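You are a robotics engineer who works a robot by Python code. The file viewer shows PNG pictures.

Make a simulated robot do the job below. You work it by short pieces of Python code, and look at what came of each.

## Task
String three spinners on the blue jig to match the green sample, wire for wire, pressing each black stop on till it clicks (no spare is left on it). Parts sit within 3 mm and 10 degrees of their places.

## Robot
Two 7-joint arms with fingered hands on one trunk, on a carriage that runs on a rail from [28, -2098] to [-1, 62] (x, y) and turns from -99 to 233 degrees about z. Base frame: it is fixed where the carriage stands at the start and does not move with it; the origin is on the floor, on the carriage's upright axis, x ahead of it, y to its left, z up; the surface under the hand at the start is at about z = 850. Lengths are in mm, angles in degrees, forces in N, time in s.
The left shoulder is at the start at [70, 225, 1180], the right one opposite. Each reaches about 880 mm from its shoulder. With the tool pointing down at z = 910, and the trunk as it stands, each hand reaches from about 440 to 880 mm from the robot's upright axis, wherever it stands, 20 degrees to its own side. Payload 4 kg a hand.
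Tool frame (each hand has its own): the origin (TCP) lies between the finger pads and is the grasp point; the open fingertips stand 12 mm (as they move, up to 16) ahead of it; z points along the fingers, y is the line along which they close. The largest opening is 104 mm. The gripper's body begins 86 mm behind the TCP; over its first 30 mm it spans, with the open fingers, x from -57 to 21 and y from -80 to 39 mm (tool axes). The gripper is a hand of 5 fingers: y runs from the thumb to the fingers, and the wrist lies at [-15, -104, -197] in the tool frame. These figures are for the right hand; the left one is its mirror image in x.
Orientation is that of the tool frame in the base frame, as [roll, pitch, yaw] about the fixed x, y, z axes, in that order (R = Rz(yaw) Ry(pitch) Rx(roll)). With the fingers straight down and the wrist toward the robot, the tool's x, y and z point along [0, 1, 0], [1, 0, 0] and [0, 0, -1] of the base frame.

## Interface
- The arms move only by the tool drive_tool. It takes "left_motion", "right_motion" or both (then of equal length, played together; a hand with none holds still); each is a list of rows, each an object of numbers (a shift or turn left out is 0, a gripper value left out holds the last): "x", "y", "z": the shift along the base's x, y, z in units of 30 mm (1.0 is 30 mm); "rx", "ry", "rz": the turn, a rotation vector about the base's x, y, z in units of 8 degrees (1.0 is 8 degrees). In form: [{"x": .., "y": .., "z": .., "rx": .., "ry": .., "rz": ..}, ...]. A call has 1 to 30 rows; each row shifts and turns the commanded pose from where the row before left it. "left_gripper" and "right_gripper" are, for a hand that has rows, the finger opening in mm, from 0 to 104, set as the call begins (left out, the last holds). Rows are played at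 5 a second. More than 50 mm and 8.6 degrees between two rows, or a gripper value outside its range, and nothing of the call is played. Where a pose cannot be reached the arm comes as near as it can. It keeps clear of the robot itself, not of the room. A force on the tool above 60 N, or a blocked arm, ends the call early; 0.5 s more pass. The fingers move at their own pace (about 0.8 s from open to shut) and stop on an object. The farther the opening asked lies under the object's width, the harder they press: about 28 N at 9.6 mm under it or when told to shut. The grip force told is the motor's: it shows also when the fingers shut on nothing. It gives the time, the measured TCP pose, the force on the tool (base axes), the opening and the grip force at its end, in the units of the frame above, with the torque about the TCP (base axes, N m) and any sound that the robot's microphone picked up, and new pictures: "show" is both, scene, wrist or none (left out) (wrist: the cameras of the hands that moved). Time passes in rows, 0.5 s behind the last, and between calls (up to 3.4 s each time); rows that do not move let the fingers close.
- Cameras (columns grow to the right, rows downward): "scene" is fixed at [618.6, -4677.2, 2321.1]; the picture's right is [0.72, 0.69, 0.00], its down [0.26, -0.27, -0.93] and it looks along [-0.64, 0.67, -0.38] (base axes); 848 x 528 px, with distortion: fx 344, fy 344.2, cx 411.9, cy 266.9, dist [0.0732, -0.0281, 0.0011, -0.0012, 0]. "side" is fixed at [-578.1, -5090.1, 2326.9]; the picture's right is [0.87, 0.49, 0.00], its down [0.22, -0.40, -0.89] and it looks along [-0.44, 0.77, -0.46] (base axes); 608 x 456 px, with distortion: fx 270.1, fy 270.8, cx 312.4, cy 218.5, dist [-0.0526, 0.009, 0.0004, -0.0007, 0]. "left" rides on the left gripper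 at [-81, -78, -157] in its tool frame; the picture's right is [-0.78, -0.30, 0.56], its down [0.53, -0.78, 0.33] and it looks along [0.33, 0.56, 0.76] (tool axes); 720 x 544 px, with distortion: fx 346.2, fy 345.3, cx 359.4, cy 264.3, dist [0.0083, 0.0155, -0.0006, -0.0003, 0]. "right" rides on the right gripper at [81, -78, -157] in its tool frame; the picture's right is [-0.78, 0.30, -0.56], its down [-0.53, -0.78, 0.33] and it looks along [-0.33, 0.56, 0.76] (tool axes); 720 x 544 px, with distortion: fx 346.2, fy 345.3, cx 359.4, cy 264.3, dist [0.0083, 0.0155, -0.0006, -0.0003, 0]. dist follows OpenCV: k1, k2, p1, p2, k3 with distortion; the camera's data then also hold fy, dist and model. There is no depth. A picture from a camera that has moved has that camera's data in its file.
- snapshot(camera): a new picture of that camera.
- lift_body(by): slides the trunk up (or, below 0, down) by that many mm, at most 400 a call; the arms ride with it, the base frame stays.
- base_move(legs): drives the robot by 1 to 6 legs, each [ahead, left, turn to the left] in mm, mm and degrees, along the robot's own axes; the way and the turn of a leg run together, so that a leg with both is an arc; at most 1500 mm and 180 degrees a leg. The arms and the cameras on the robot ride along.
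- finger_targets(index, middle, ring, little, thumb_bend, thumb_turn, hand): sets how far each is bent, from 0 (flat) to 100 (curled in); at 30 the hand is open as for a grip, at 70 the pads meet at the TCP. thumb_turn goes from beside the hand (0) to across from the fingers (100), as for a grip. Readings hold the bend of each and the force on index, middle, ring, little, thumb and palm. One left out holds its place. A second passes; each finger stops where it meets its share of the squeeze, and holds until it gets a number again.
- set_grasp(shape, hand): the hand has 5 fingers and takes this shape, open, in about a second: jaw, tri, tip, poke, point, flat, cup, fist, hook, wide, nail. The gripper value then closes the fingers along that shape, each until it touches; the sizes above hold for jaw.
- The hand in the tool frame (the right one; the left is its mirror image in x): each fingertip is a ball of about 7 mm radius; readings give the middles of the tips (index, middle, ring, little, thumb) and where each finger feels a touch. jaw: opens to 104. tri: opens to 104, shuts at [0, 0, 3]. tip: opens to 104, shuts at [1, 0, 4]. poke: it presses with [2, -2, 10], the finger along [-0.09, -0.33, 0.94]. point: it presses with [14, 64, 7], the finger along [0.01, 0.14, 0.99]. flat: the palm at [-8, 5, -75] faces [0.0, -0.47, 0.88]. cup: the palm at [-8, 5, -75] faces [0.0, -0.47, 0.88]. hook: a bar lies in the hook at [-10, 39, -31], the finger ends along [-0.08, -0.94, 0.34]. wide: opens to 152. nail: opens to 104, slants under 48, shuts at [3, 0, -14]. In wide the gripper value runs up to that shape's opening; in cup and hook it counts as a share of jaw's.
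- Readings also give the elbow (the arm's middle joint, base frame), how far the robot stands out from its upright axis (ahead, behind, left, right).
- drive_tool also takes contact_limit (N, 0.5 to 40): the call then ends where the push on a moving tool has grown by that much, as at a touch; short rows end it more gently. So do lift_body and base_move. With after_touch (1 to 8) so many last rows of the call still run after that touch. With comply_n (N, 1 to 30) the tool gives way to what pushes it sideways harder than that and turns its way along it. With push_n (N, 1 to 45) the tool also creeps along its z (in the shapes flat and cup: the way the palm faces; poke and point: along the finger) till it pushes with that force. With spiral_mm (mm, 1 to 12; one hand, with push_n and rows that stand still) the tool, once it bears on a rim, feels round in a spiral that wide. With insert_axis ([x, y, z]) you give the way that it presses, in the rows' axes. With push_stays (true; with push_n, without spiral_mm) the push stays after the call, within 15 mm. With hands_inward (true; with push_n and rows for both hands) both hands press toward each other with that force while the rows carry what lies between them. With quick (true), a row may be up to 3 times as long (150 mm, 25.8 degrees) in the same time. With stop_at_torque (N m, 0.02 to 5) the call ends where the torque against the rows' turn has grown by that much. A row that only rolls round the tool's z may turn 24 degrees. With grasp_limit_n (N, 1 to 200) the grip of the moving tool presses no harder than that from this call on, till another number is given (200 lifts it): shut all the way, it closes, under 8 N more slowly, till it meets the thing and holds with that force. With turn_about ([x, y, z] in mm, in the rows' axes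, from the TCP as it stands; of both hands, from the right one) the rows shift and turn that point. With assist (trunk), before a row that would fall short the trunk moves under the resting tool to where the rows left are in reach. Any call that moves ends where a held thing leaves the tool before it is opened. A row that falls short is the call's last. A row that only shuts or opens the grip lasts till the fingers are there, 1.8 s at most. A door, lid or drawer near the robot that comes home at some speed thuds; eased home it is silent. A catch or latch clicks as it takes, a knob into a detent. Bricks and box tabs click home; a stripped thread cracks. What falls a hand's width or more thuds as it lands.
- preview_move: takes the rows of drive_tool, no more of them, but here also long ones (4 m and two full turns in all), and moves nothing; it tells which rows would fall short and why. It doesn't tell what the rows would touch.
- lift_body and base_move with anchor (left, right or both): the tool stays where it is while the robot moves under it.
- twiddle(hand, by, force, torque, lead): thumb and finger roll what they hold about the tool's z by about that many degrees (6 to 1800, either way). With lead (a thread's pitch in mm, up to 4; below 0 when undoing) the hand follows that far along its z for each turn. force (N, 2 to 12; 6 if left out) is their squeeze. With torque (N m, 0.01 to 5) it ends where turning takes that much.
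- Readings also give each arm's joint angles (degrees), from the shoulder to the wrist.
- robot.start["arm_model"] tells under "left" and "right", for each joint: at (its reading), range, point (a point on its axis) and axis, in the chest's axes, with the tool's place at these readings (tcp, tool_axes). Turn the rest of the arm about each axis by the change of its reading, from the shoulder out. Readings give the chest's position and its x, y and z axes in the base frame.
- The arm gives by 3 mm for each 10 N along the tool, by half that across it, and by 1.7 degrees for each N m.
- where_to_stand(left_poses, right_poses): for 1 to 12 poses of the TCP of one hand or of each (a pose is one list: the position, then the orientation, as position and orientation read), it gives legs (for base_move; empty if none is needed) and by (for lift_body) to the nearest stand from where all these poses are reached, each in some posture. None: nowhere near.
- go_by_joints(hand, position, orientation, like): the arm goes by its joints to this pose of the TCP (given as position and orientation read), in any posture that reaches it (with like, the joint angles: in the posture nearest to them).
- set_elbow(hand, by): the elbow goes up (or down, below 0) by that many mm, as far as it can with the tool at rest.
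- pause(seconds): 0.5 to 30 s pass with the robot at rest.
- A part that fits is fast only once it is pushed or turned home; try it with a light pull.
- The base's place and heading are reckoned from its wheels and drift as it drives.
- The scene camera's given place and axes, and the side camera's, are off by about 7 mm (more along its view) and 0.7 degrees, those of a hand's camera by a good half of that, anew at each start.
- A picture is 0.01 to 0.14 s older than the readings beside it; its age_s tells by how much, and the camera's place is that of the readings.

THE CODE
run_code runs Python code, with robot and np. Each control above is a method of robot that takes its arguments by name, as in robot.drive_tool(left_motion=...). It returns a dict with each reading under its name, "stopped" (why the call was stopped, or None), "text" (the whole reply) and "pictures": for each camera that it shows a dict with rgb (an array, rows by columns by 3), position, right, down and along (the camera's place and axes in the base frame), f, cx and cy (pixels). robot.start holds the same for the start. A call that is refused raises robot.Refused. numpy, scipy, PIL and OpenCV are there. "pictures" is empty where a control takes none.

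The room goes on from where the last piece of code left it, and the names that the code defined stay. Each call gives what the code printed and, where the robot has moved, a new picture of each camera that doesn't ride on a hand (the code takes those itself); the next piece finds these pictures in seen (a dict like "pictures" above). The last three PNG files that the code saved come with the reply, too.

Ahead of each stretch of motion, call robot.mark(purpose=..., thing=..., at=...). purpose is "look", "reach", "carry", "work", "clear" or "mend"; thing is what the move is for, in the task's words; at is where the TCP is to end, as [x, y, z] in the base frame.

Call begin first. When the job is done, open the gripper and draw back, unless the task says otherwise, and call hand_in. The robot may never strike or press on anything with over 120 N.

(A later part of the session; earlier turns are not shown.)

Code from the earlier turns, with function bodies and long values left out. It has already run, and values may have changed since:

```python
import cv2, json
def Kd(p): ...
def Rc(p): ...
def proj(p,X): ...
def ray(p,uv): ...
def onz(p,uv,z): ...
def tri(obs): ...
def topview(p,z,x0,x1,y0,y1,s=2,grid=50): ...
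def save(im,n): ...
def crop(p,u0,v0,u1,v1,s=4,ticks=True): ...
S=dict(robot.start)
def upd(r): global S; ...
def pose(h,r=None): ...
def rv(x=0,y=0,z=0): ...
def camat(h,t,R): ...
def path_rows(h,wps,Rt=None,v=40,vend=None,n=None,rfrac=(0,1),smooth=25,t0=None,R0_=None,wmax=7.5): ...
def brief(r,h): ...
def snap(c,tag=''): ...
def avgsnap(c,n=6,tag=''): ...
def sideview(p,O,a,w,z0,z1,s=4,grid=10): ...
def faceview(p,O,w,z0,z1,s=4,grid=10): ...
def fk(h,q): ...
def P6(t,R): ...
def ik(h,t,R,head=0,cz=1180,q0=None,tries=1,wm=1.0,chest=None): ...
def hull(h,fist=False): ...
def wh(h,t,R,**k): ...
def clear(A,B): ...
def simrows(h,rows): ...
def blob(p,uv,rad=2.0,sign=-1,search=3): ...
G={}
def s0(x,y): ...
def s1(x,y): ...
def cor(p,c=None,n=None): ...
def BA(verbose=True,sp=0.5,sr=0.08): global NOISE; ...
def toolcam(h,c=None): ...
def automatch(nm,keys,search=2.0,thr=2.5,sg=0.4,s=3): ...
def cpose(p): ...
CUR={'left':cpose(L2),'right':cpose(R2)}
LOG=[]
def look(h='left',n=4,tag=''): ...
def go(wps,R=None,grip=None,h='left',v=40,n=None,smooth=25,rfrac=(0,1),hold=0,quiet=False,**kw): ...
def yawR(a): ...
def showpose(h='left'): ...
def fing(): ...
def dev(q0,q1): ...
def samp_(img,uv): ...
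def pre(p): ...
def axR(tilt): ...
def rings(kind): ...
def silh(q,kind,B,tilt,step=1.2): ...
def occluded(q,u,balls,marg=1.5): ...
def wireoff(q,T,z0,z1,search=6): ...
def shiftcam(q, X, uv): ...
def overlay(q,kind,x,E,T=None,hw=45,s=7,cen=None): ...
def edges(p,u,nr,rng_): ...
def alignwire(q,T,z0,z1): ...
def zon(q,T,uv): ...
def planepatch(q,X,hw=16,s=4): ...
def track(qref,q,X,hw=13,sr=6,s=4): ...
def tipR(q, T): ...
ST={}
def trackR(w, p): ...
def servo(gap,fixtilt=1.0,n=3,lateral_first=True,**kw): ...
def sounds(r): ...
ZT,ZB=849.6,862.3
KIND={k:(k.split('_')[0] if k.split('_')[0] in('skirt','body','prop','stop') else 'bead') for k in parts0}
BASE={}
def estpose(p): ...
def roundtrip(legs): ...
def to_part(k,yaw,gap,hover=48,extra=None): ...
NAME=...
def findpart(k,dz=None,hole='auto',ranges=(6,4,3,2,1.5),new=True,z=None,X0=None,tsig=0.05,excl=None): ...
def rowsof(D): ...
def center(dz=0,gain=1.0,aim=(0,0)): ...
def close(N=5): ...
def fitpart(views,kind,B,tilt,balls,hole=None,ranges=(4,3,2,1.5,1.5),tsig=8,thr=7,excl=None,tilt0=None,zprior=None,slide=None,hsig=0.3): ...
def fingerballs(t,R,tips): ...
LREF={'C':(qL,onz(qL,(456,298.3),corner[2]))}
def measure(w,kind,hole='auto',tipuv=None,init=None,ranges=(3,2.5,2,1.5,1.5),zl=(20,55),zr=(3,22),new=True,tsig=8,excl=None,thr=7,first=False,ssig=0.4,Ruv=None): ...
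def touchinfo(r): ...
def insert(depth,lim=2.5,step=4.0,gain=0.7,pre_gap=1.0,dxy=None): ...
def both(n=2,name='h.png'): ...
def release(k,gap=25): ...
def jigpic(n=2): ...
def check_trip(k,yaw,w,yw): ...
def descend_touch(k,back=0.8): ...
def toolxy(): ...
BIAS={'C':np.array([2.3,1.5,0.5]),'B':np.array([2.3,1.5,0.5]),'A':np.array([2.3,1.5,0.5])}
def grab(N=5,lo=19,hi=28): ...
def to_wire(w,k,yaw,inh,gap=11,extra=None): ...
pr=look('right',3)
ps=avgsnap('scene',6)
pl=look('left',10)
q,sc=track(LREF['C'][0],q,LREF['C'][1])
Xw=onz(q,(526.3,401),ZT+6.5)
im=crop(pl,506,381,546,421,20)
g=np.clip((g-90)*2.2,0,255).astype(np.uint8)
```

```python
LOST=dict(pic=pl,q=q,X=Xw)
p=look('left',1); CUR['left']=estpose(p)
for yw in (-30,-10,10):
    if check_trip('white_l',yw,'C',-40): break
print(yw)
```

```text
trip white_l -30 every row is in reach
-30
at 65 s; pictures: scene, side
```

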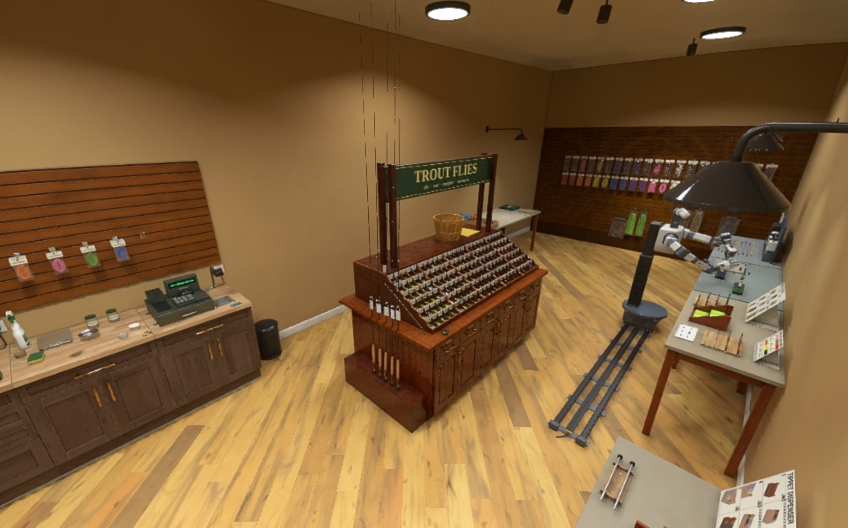

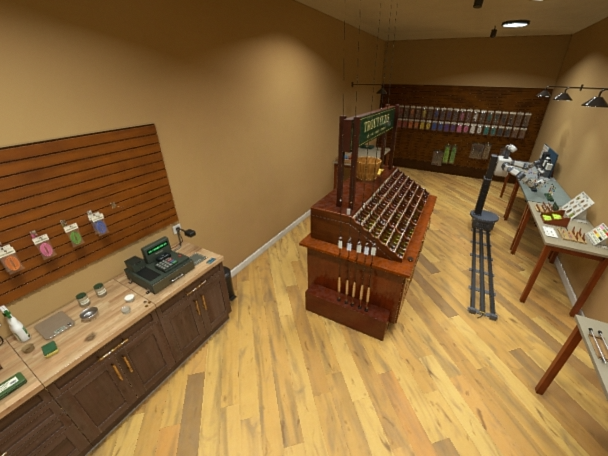

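```python
yw=-10 if check_trip('white_l',-10,'C',-40) else -30
to_part('white_l',yw,24,hover=30); x=findpart('white_l'); save(ST['pL']['rgb'],'l.png')
```

```text
trip white_l -10 every row is in reach
left t 69.8 stop None pos [417.3, 603.9, 880.3] ori [-179.7, -0.1, 79.8] F [-0.8, -0.1, -0.1] gap 23.7 gripF 0.0
[44.5, 101.6, -71.7, 91.2, 123.3, -31.1, -38.7]
white_l at [417.6  602.73 849.6 ] tilt [ 0. -0.] d(prev) [ 0.5 -0.2] tool [-0.6   0.33 31.1 ] tcp [417.5 603.4 880.7] rot [ -0.1   0.3 -10.1] dil 0.11 hole res [-1.1  0.3]
at 70 s; pictures: scene, side, m.png, l.png
```

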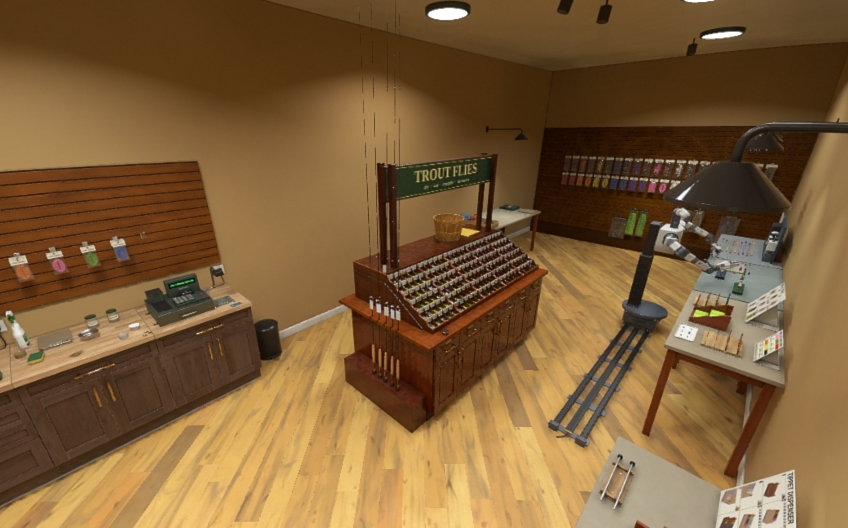

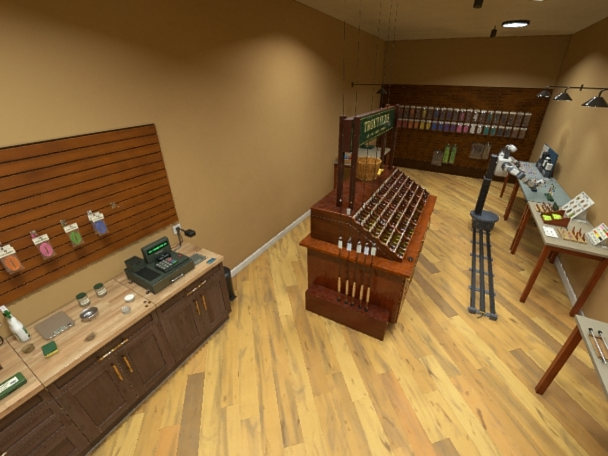

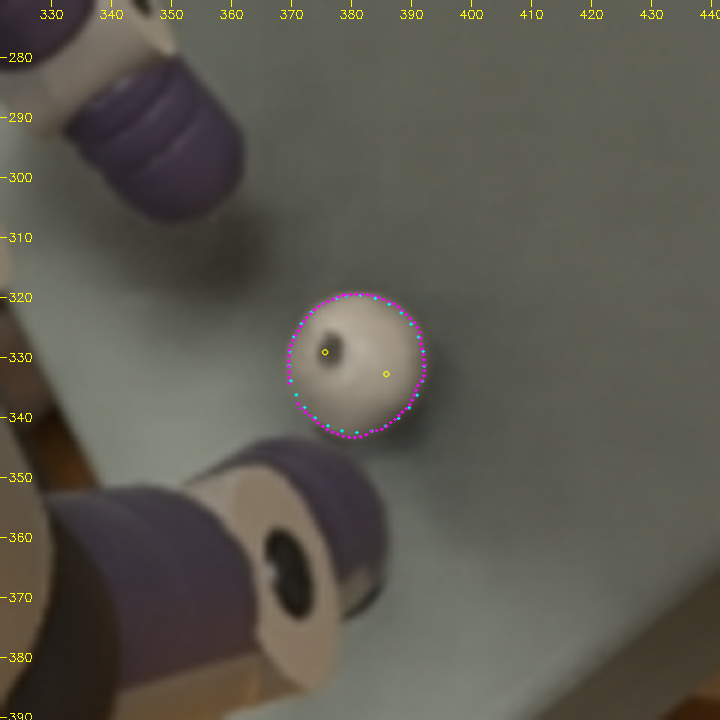

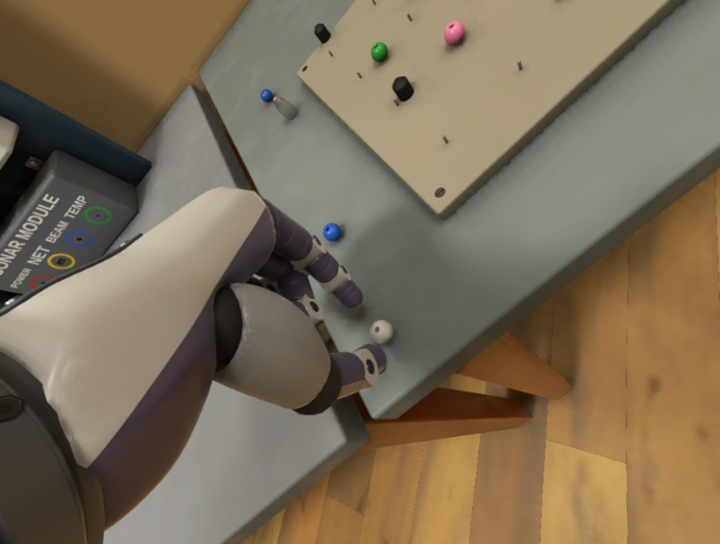

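```python
def descend_touch(k,aim=(-0.4,0),lim=1.8):
    t,R=CUR['left']; X=ST['fx'][:3].copy(); BASE[k]=X.copy(); d=(X-t-R.apply([aim[0],aim[1],0]))[:2]; dz=t[2]-(X[2]+14.0)
    D=[[d[0]/2,d[1]/2,-dz*f] for f in(.25,.33)]+[[0,0,-dz*f] for f in(.27,.15)]+[[0,0,-0.8]]*9
    r=upd(robot.drive_tool(left_motion=rowsof(D),contact_limit=lim)); print(touchinfo(r),r['left_position'],r.get('left_touch')); fing(); return r
descend_touch('white_l'); x=findpart('white_l',z=ZT+11.5); print(estpose(ST['pL'])[0])
```

```text
([], "stopped in row 8 (left hand): the force on the tool changed by as much as was asked; the commanded pose now lies on the row's line, as far along as the tool got") [418.2, 603.2, 862.2] [[-2.7, 20.4, 12.0], None, None, None, None]
tips [0.1, 18.1, 3.1] [0.6, -20.0, 3.2] fF [0.3, 0.0, 0.0, 0.0, 0.1, 0.1] gap 23.8 gripF 0.0 F [-0.5, 0.6, 0.7]
white_l at [416.89 602.2  849.6 ] tilt [ 0. -0.] d(prev) [-0.7 -0.5] tool [-1.2 -0.4 11.5] tcp [417.5 603.3 861.1] rot [ -0.    0.3 -10.1] dil 0.15 hole res [-0.8  0.6]
[417.54685689 603.3109072  862.58823901]
at 72 s; pictures: scene, side, m.png
```

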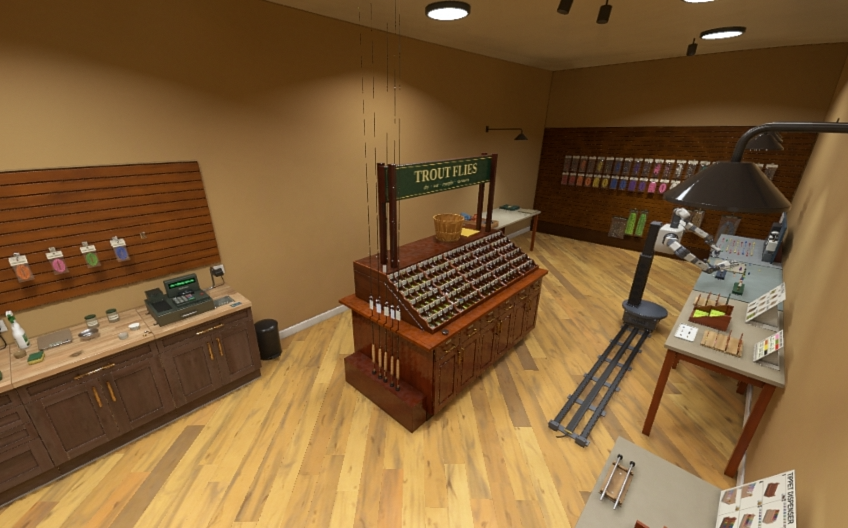

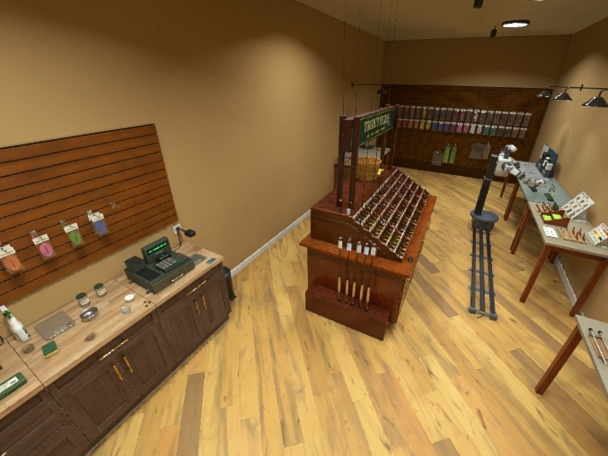

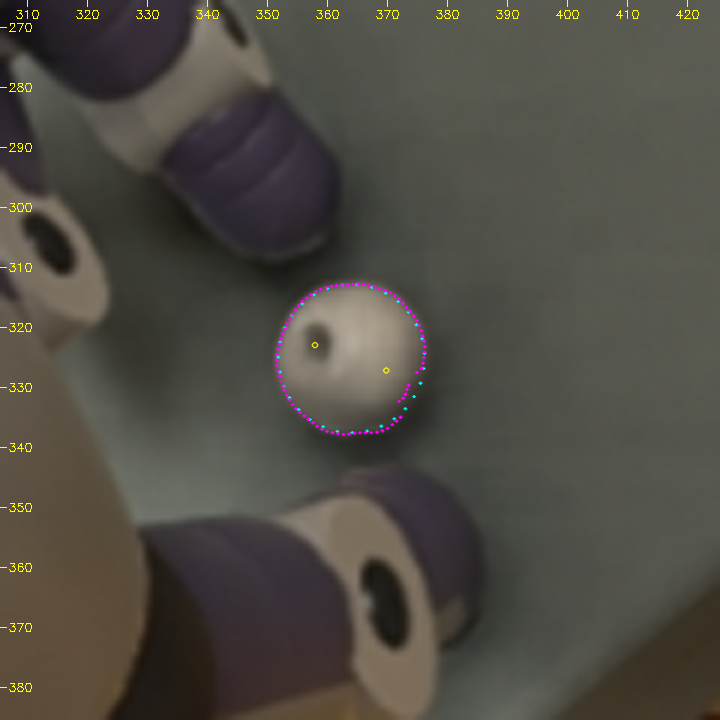

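```python
r=upd(robot.drive_tool(left_motion=[dict(x=0)]*2,push_n=3)); brief(r,'left'); fing(); print(r.get('left_touch'),[k for k in r if k not in robot.start])
x=findpart('white_l',z=ZT+11.3); pb=ST['pL']
r=upd(robot.drive_tool(left_motion=[dict(x=0)],left_gripper=0,grasp_limit_n=4,push_n=3)); brief(r,'left'); fing(); print(r.get('left_touch'))
p=look('left',2); save(np.hstack([crop(pb,325,285,405,365,8),crop(p,325,285,405,365,8)]),'m.png')
```

```text
left t 72.6 stop None pos [418.5, 602.8, 861.9] ori [-179.9, 0.0, 79.9] F [-0.3, 0.1, 2.8] gap 24.0 gripF 0.1
tips [0.5, 18.3, 3.7] [0.6, -20.0, 3.2] fF [2.8, 0.1, 0.0, 0.0, 0.2, 0.0] gap 24.0 gripF 0.1 F [-0.3, 0.1, 2.8]
[[-2.7, 19.8, 11.9], None, None, None, None] ['left_mean force', 'left_touch', 'right_mean force', "left joints allow a turn about the tool's z of"]
white_l at [416.81 602.12 849.6 ] tilt [ 0. -0.] d(prev) [-0.8 -0.6] tool [-0.93 -0.82 11.3 ] tcp [417.8 602.9 860.9] rot [ -0.    0.1 -10.1] dil 0.28 hole res [-0.7  0.6]
left t 73.3 stop None pos [417.6, 603.1, 862.0] ori [179.8, 0.1, 80.0] F [0.7, 0.1, 3.9] gap 8.8 gripF 0.4
tips [-0.2, 11.3, 3.7] [0.1, -13.0, 3.3] fF [3.4, 0.0, 0.0, 0.0, 0.9, 0.0] gap 8.8 gripF 0.4 F [0.7, 0.1, 3.9]
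[[-3.4, 12.1, 10.5], None, None, None, [1.2, -5.9, 4.0]]
at 73 s; pictures: scene, side, m.png
```

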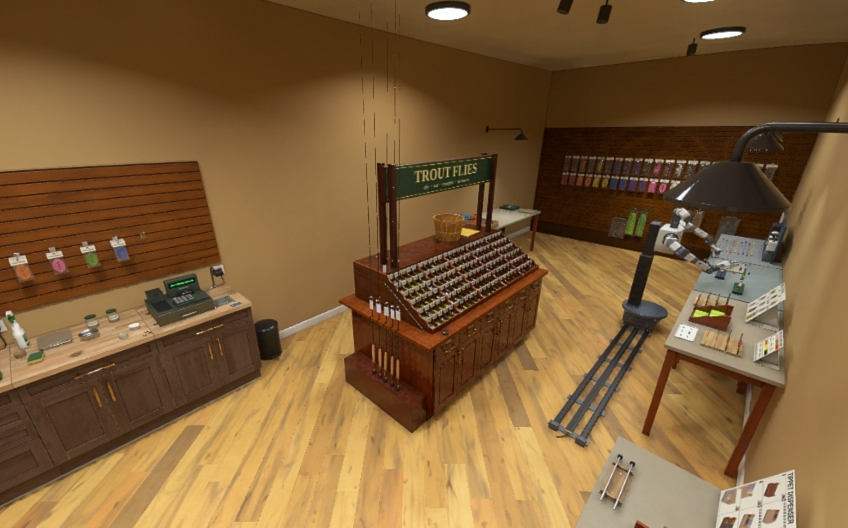

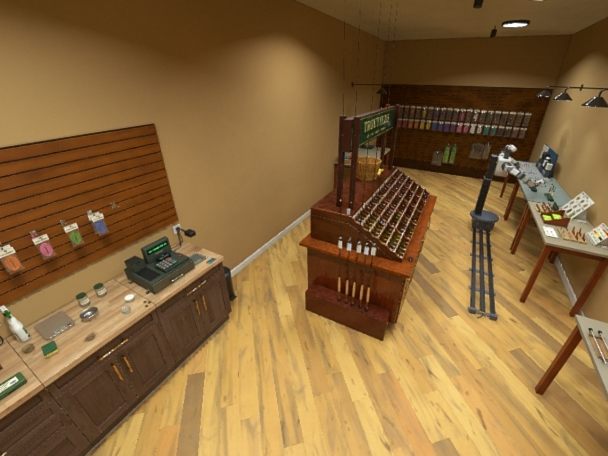

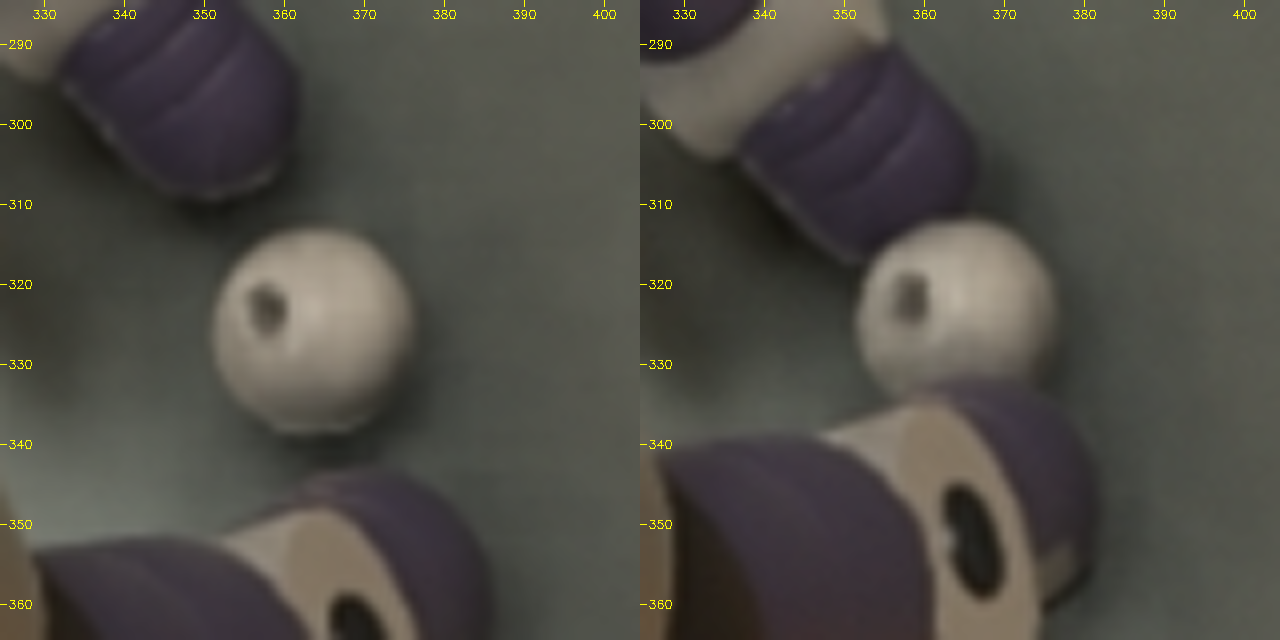

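```python
r=upd(robot.drive_tool(left_motion=[dict(x=0)]*2)); brief(r,'left'); fing(); print(r.get('left_touch'))
p1=look('left',2)
robot.mark(purpose='carry',thing='white bead',at=[542,-92,1031])
r=upd(robot.drive_tool(left_motion=rowsof([[0,0,4],[0,0,8],[0,0,8],[0,0,8]]))); brief(r,'left'); fing(); print(r.get('left_touch'))
p2=look('left',2); CUR['left']=estpose(p2); save(np.hstack([crop(p1,325,285,405,365,8),crop(p2,325,285,405,365,8)]),'m.png')
```

```text
left t 74.3 stop None pos [417.3, 603.1, 862.4] ori [179.9, 0.1, 80.0] F [0.5, 0.0, 4.2] gap 1.8 gripF 3.8
tips [-0.9, 8.6, 5.6] [-0.4, -11.8, 3.1] fF [7.7, 0.0, 0.0, 0.1, 5.9, 0.0] gap 1.8 gripF 3.8 F [0.5, 0.0, 4.2]
[[-2.5, 5.6, 7.1], None, None, None, [0.6, -6.7, 4.9]]
left t 75.5 stop None pos [418.6, 602.1, 889.6] ori [-179.9, 0.0, 79.9] F [-0.2, 0.5, 0.9] gap 1.8 gripF 3.3
tips [-0.7, 9.7, 5.2] [-0.4, -11.8, 3.1] fF [5.0, 0.0, 0.0, 0.1, 5.1, 0.1] gap 1.8 gripF 3.3 F [-0.2, 0.5, 0.9]
[[-1.5, 4.6, 6.4], None, None, None, [0.2, -6.0, 4.7]]
at 76 s; pictures: scene, side, m.png
```

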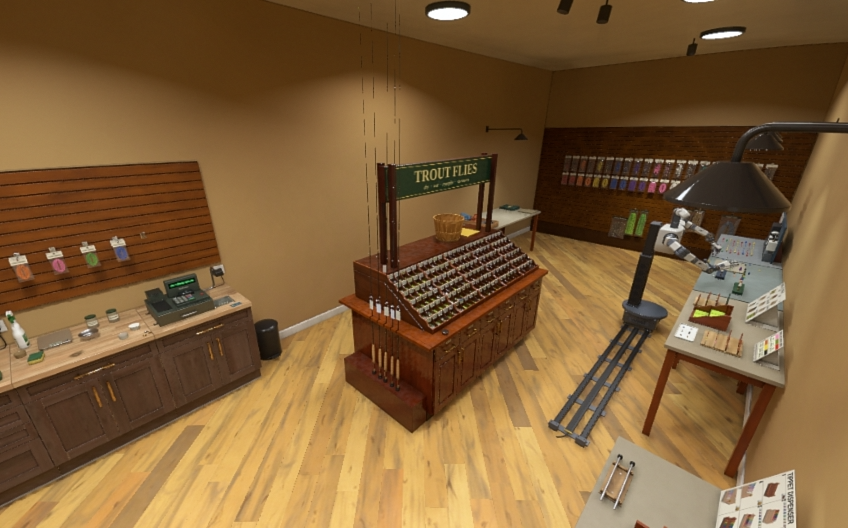

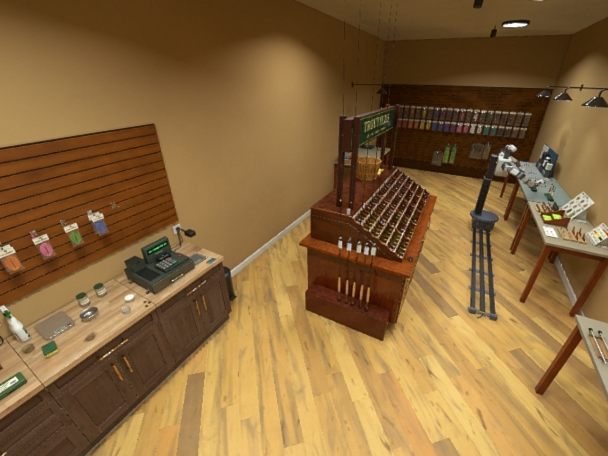

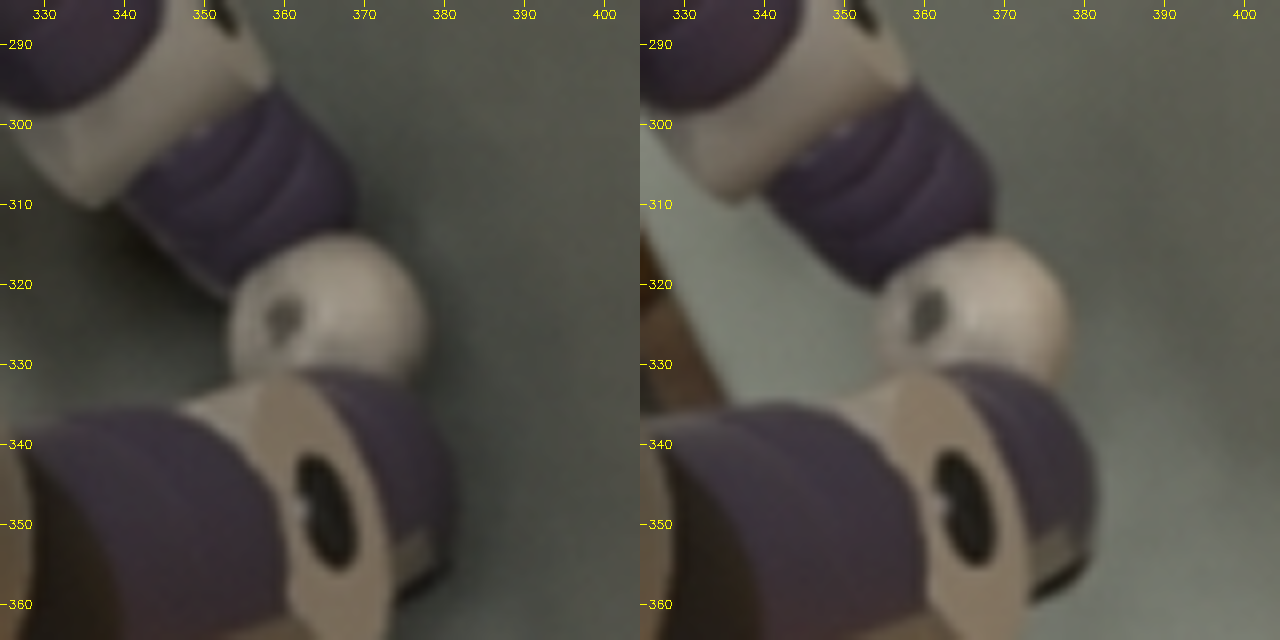

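```python
r=go([[470,470,925],[505,300,960]],yawR(-25),v=38,smooth=60); fing(); print(r.get('left_touch'),S['left_joint angles'])
p3=look('left',3); CUR['left']=estpose(p3); save(np.hstack([crop(p2,325,285,405,365,8),crop(p3,325,285,405,365,8)]),'m.png')
for p in (p1,p2,p3): print(blob(p,(360,323.5),rad=3.3,search=4))
```

```text
left t 78.1 stop None pos [502.7, 301.7, 958.2] ori [-179.8, -0.3, 65.0] F [0.2, -0.7, -0.7] gap 1.6 gripF 3.8
{'left_touch': [[-0.5, 4.5, 5.8], None, None, None, [0.0, -6.1, 4.9]]}
tips [-0.7, 9.7, 5.2] [-0.4, -11.8, 3.1] fF [5.0, 0.0, 0.0, 0.0, 5.0, 0.0] gap 1.6 gripF 3.8 F [0.2, -0.7, -0.7]
[[-0.5, 4.5, 5.8], None, None, None, [0.0, -6.1, 4.9]] [49.0, 74.2, -47.1, 118.8, 71.9, -62.0, 16.9]
(array([360.1875, 324.4375]), 17.152748107910156)
(array([360.8125, 323.8125]), 21.545013427734375)
(array([361.0625, 323.8125]), 27.407920837402344)
at 78 s; pictures: scene, side, m.png
```

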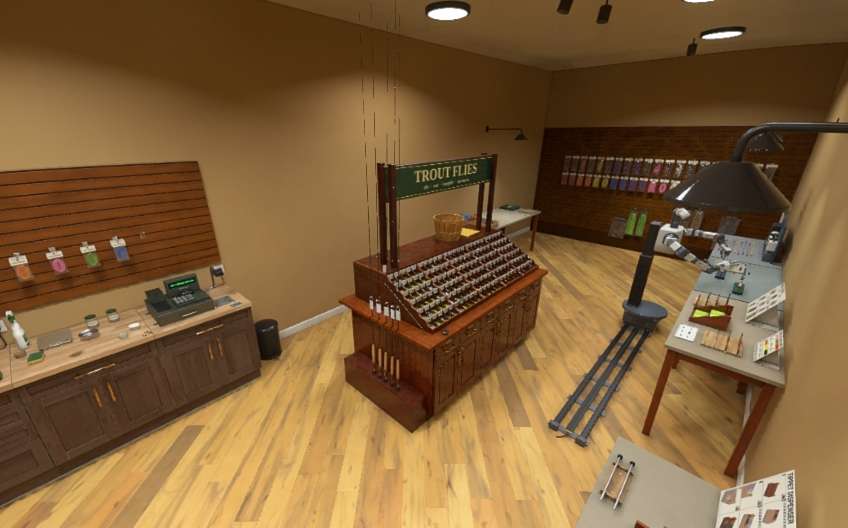

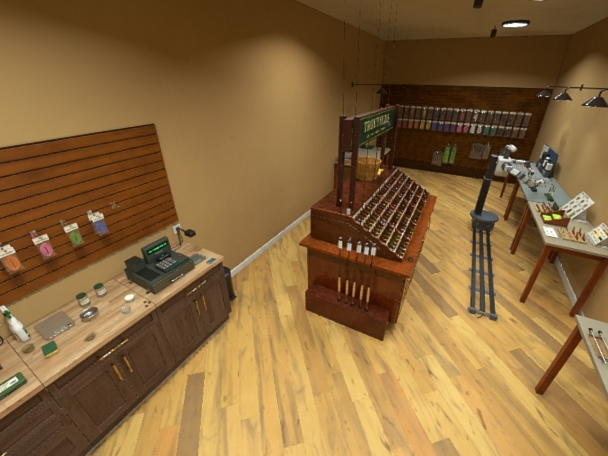

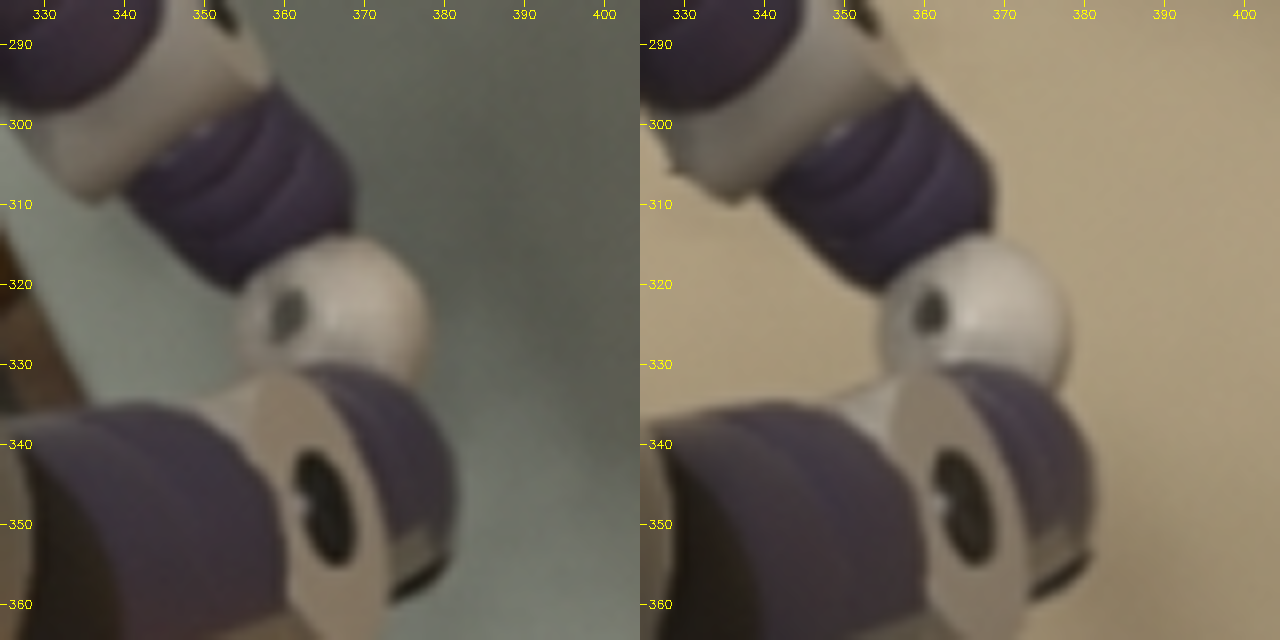

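```python
def to_wire(w,k,yaw,inh,gap=11,extra=None,lift=55,v=38,Rw=None):
    T=G['tip'+w]; t,R=CUR['left']; Rw=yawR(yaw) if Rw is None else Rw; tg=T+[0,0,gap]-Rw.apply(inh)+BIAS[w]
    robot.mark(purpose='carry',thing=NAME[k],at=[float(v) for v in (T+[0,0,-5]).round()])
    zc=max(1080,tg[2]+14); f=np.clip((165-t[1])/(tg[1]-t[1]),0,1)
    wps=([t+[0,0,lift]] if lift else [])+([[t[0]+(tg[0]-t[0])*f,165,zc]] if extra is None else list(extra))+[[tg[0],tg[1],zc],tg]
    r=go(wps,Rw,v=v,smooth=25,rfrac=(0.1,0.9)); print(S['left_joint angles']); fing()
    ST['inhand']=(np.array(inh,float),Rw.inv().apply([0,0,1.])); ST['w']=w; ST['kind']=KIND[k]; return r['stopped'] is None
if to_wire('C','white_l',-40,[-0.8,-0.3,13.0],lift=0): x=measure('C','bead',ranges=(5,4,3,2,1.5))
```

```text
left t 81.6 stop None pos [545.6, -93.1, 1058.8] ori [179.8, 0.2, 50.0] F [0.7, -0.8, -0.1] gap 1.6 gripF 4.1
{'left_touch': [[-1.3, 4.3, 6.1], None, None, None, [0.7, -6.5, 5.3]]}
[79.1, 10.4, -63.2, 94.6, 57.8, -85.2, 35.4]
tips [-0.7, 9.7, 5.2] [-0.4, -11.8, 3.1] fF [4.9, 0.1, 0.0, 0.0, 4.9, 0.0] gap 1.6 gripF 4.1 F [0.7, -0.8, -0.1]
off [ 3.03 -1.68  8.89] tilt [ 1.2 -5.2] sd [0.24 0.25 0.06 1.89 1.81] dil,slide [0.04 0.24 0.12] inhand [-0.6 -1.4 14. ] | Rshift [ 0.04 -0.01] -0.15 L 0.96 0.07 hole res [-0.1  0.2]
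at 82 s; pictures: scene, side, m.png
```

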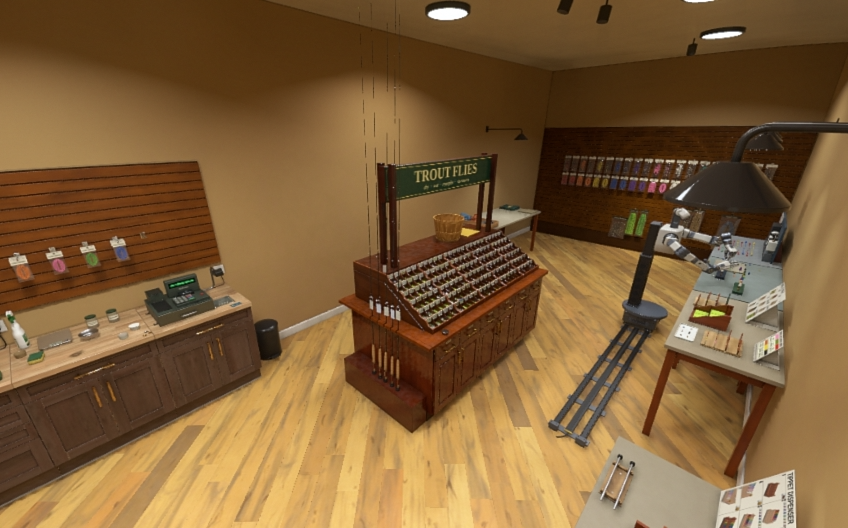

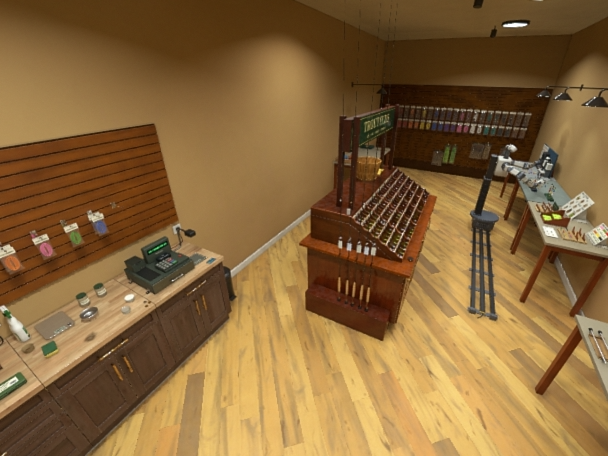

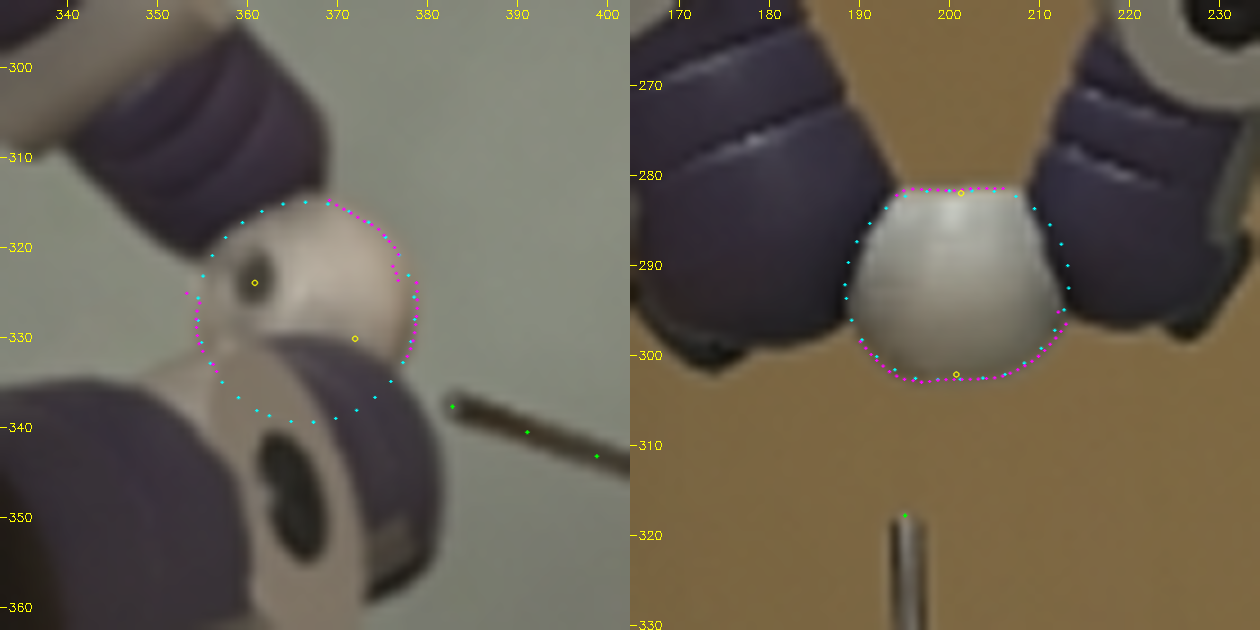

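```python
r=servo(2.5,fixtilt=0.7)
x=measure('C','bead')
```

```text
left t 82.5 stop None pos [540.9, -89.1, 1052.8] ori [177.0, 2.4, 50.0] F [0.0, 0.9, -0.2] gap 1.2 gripF 3.9
{'left_touch': [[-1.4, 4.7, 6.2], None, None, None, [0.3, -5.7, 5.1]]}
off [-1.37  0.92  3.  ] tilt [-1.1 -2.9] sd [0.23 0.25 0.06 1.95 1.7 ] dil,slide [ 0.25  0.22 -0.01] inhand [-0.8 -1.4 13.8] | Rshift [-0.23  0.25] -0.04 L 0.97 -0.1 hole res [-0.   0.1]
at 83 s; pictures: scene, side, m.png
```

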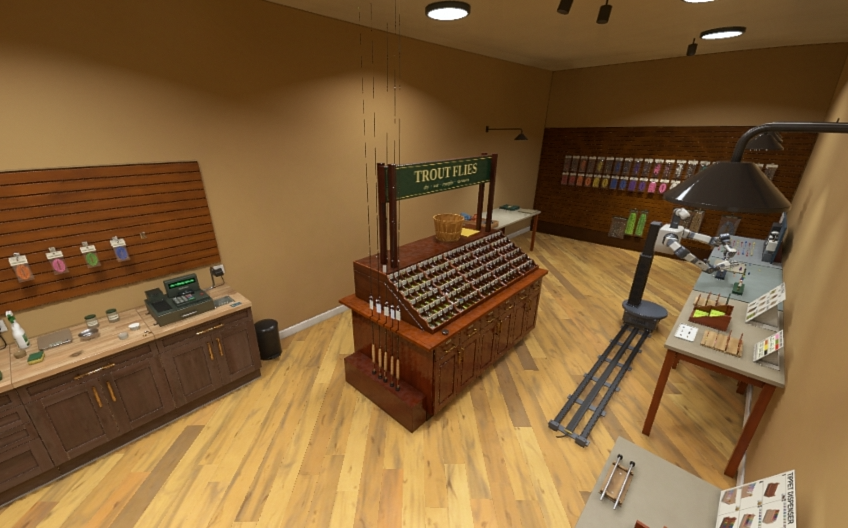

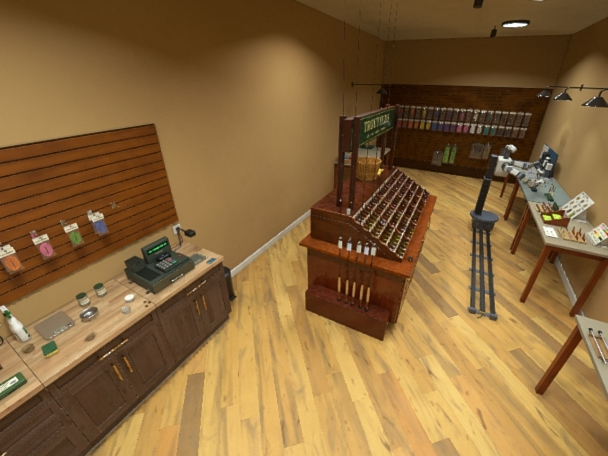

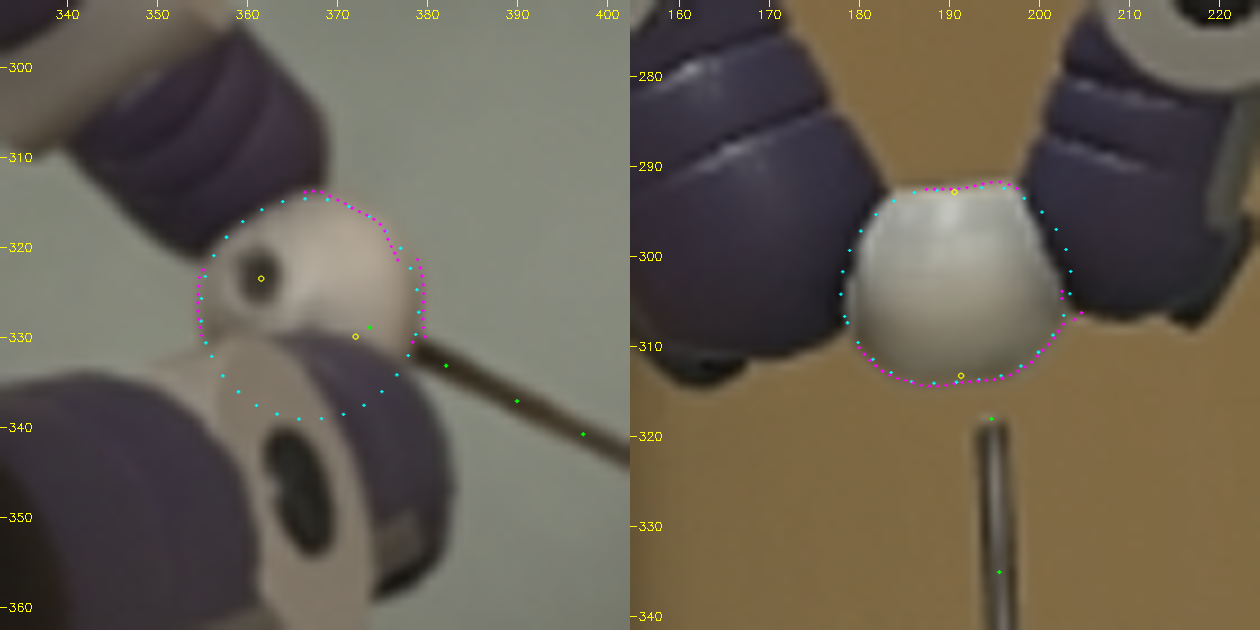

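```python
def offxy(): return (ST['x'][:3]-G['tip'+ST['w']])
def nudge(gap=2.0,gain=0.9):
    o=offxy(); r=upd(robot.drive_tool(left_motion=rowsof([[-gain*o[0],-gain*o[1],min(0,gap-o[2])]]))); return r
def align_insert(kind,depth,tol=0.65,maxit=3,**kw):
    for i in range(maxit+1):
        o=offxy()
        if np.linalg.norm(o[:2])<tol and o[2]<4.5: return insert(depth)
        if i==maxit: print('not aligned'); return None
        nudge(); measure(ST['w'],kind,**kw)
r=align_insert('bead',17)
```

```text
off [ 0.26 -0.3   1.74] tilt [-1.7 -2.6] sd [0.24 0.24 0.06 2.   1.72] dil,slide [0.17 0.13 0.23] inhand [-0.6 -1.  14.2] | Rshift [-0.14  0.02] -0.03 L 0.97 0.25 hole res [-0.1  0.2]
left t 84.9 stop None pos [542.4, -89.9, 1032.9] ori [177.0, 2.3, 50.1] F [0.9, -0.3, -0.2] gap 1.2 gripF 3.9
([], None)
tips [-0.7, 9.7, 5.2] [-1.3, -11.3, 4.6] fF [5.0, 0.0, 0.0, 0.1, 4.9, 0.1] gap 1.2 gripF 3.9 F [0.9, -0.3, -0.2]
at 85 s; pictures: scene, side, m.png, h.png
```

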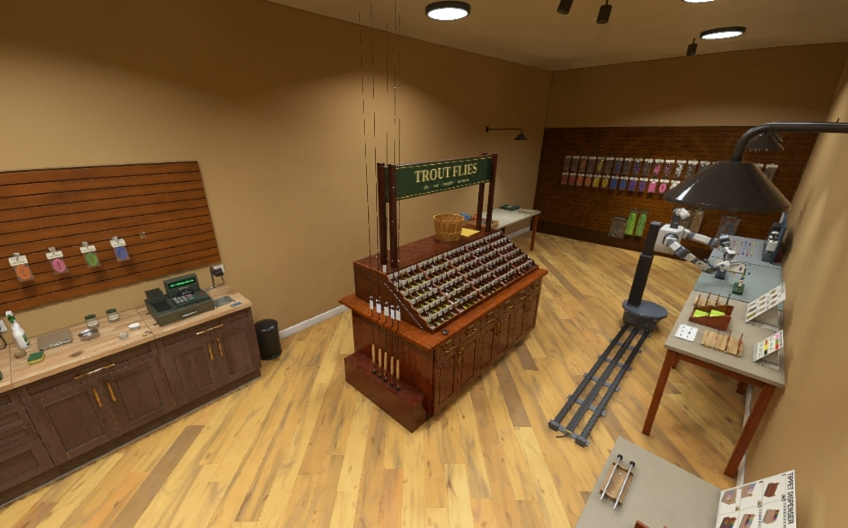

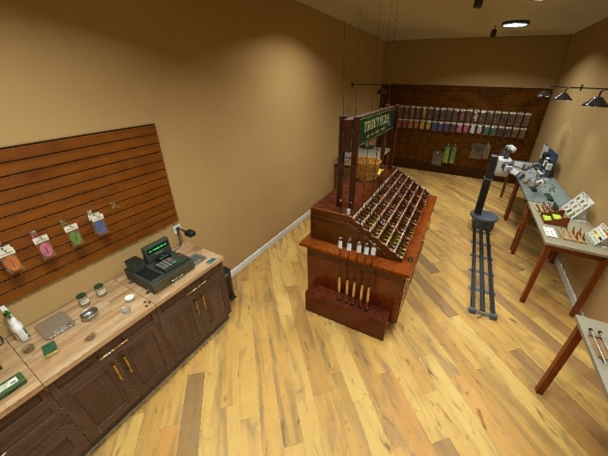

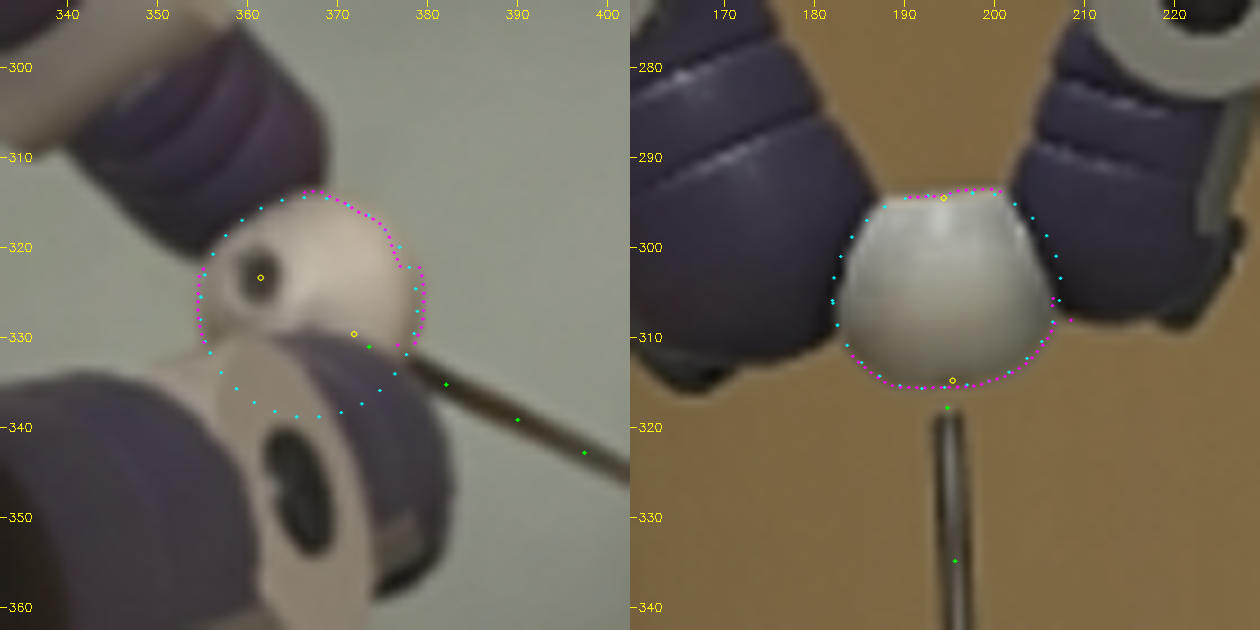

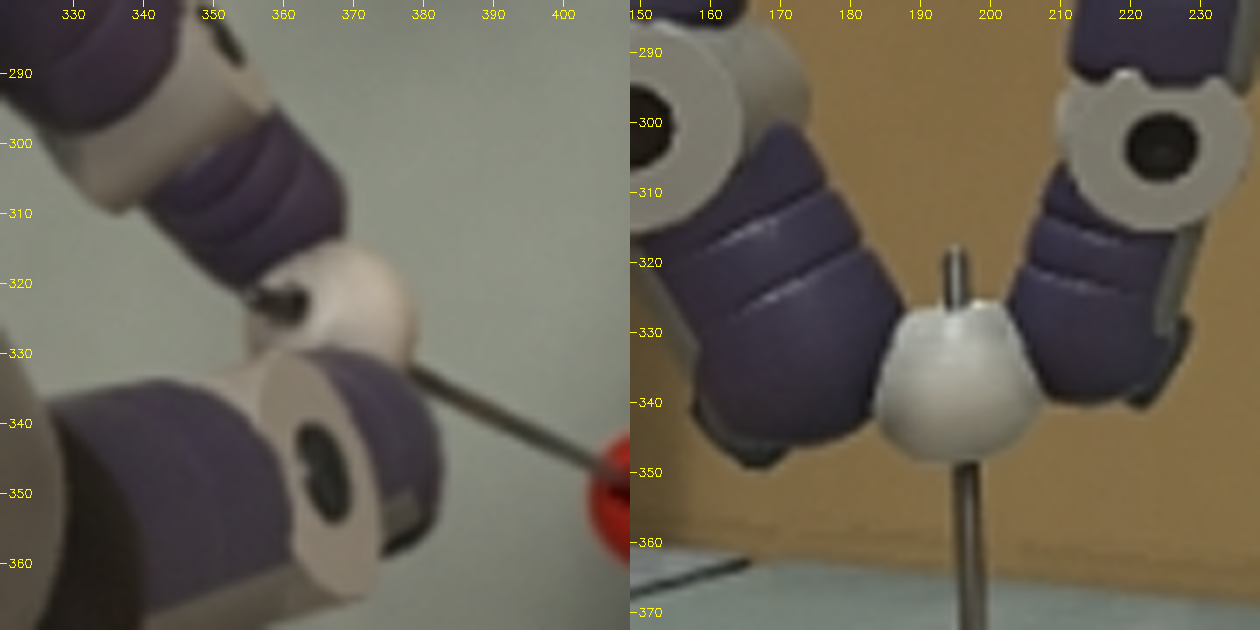

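```python
release('white_l',25)
if check_trip('body_blue',-35,'C',-40):
    to_part('body_blue',-35,25,hover=42); x=findpart('body_blue'); jigpic()
```

```text
released ([], None) []
trip body_blue -35 every row is in reach
left t 90.0 stop None pos [739.6, 221.8, 891.3] ori [179.6, -0.1, 55.0] F [-0.4, 0.0, -0.2] gap 25.3 gripF 0.1
[65.8, 29.1, -53.9, 55.6, 70.9, -60.5, -19.5]
body_blue at [738.1  223.88 849.6 ] tilt [-0. -0.] d(prev) [-0.4  2. ] tool [ 1.01 -2.67 42.39] tcp [739.5 221.6 892. ] rot [ -0.   -0.4 -34.9] dil -0.19 hole res [-0.5  0.1]
at 90 s; pictures: scene, side, m.png, r.png
```

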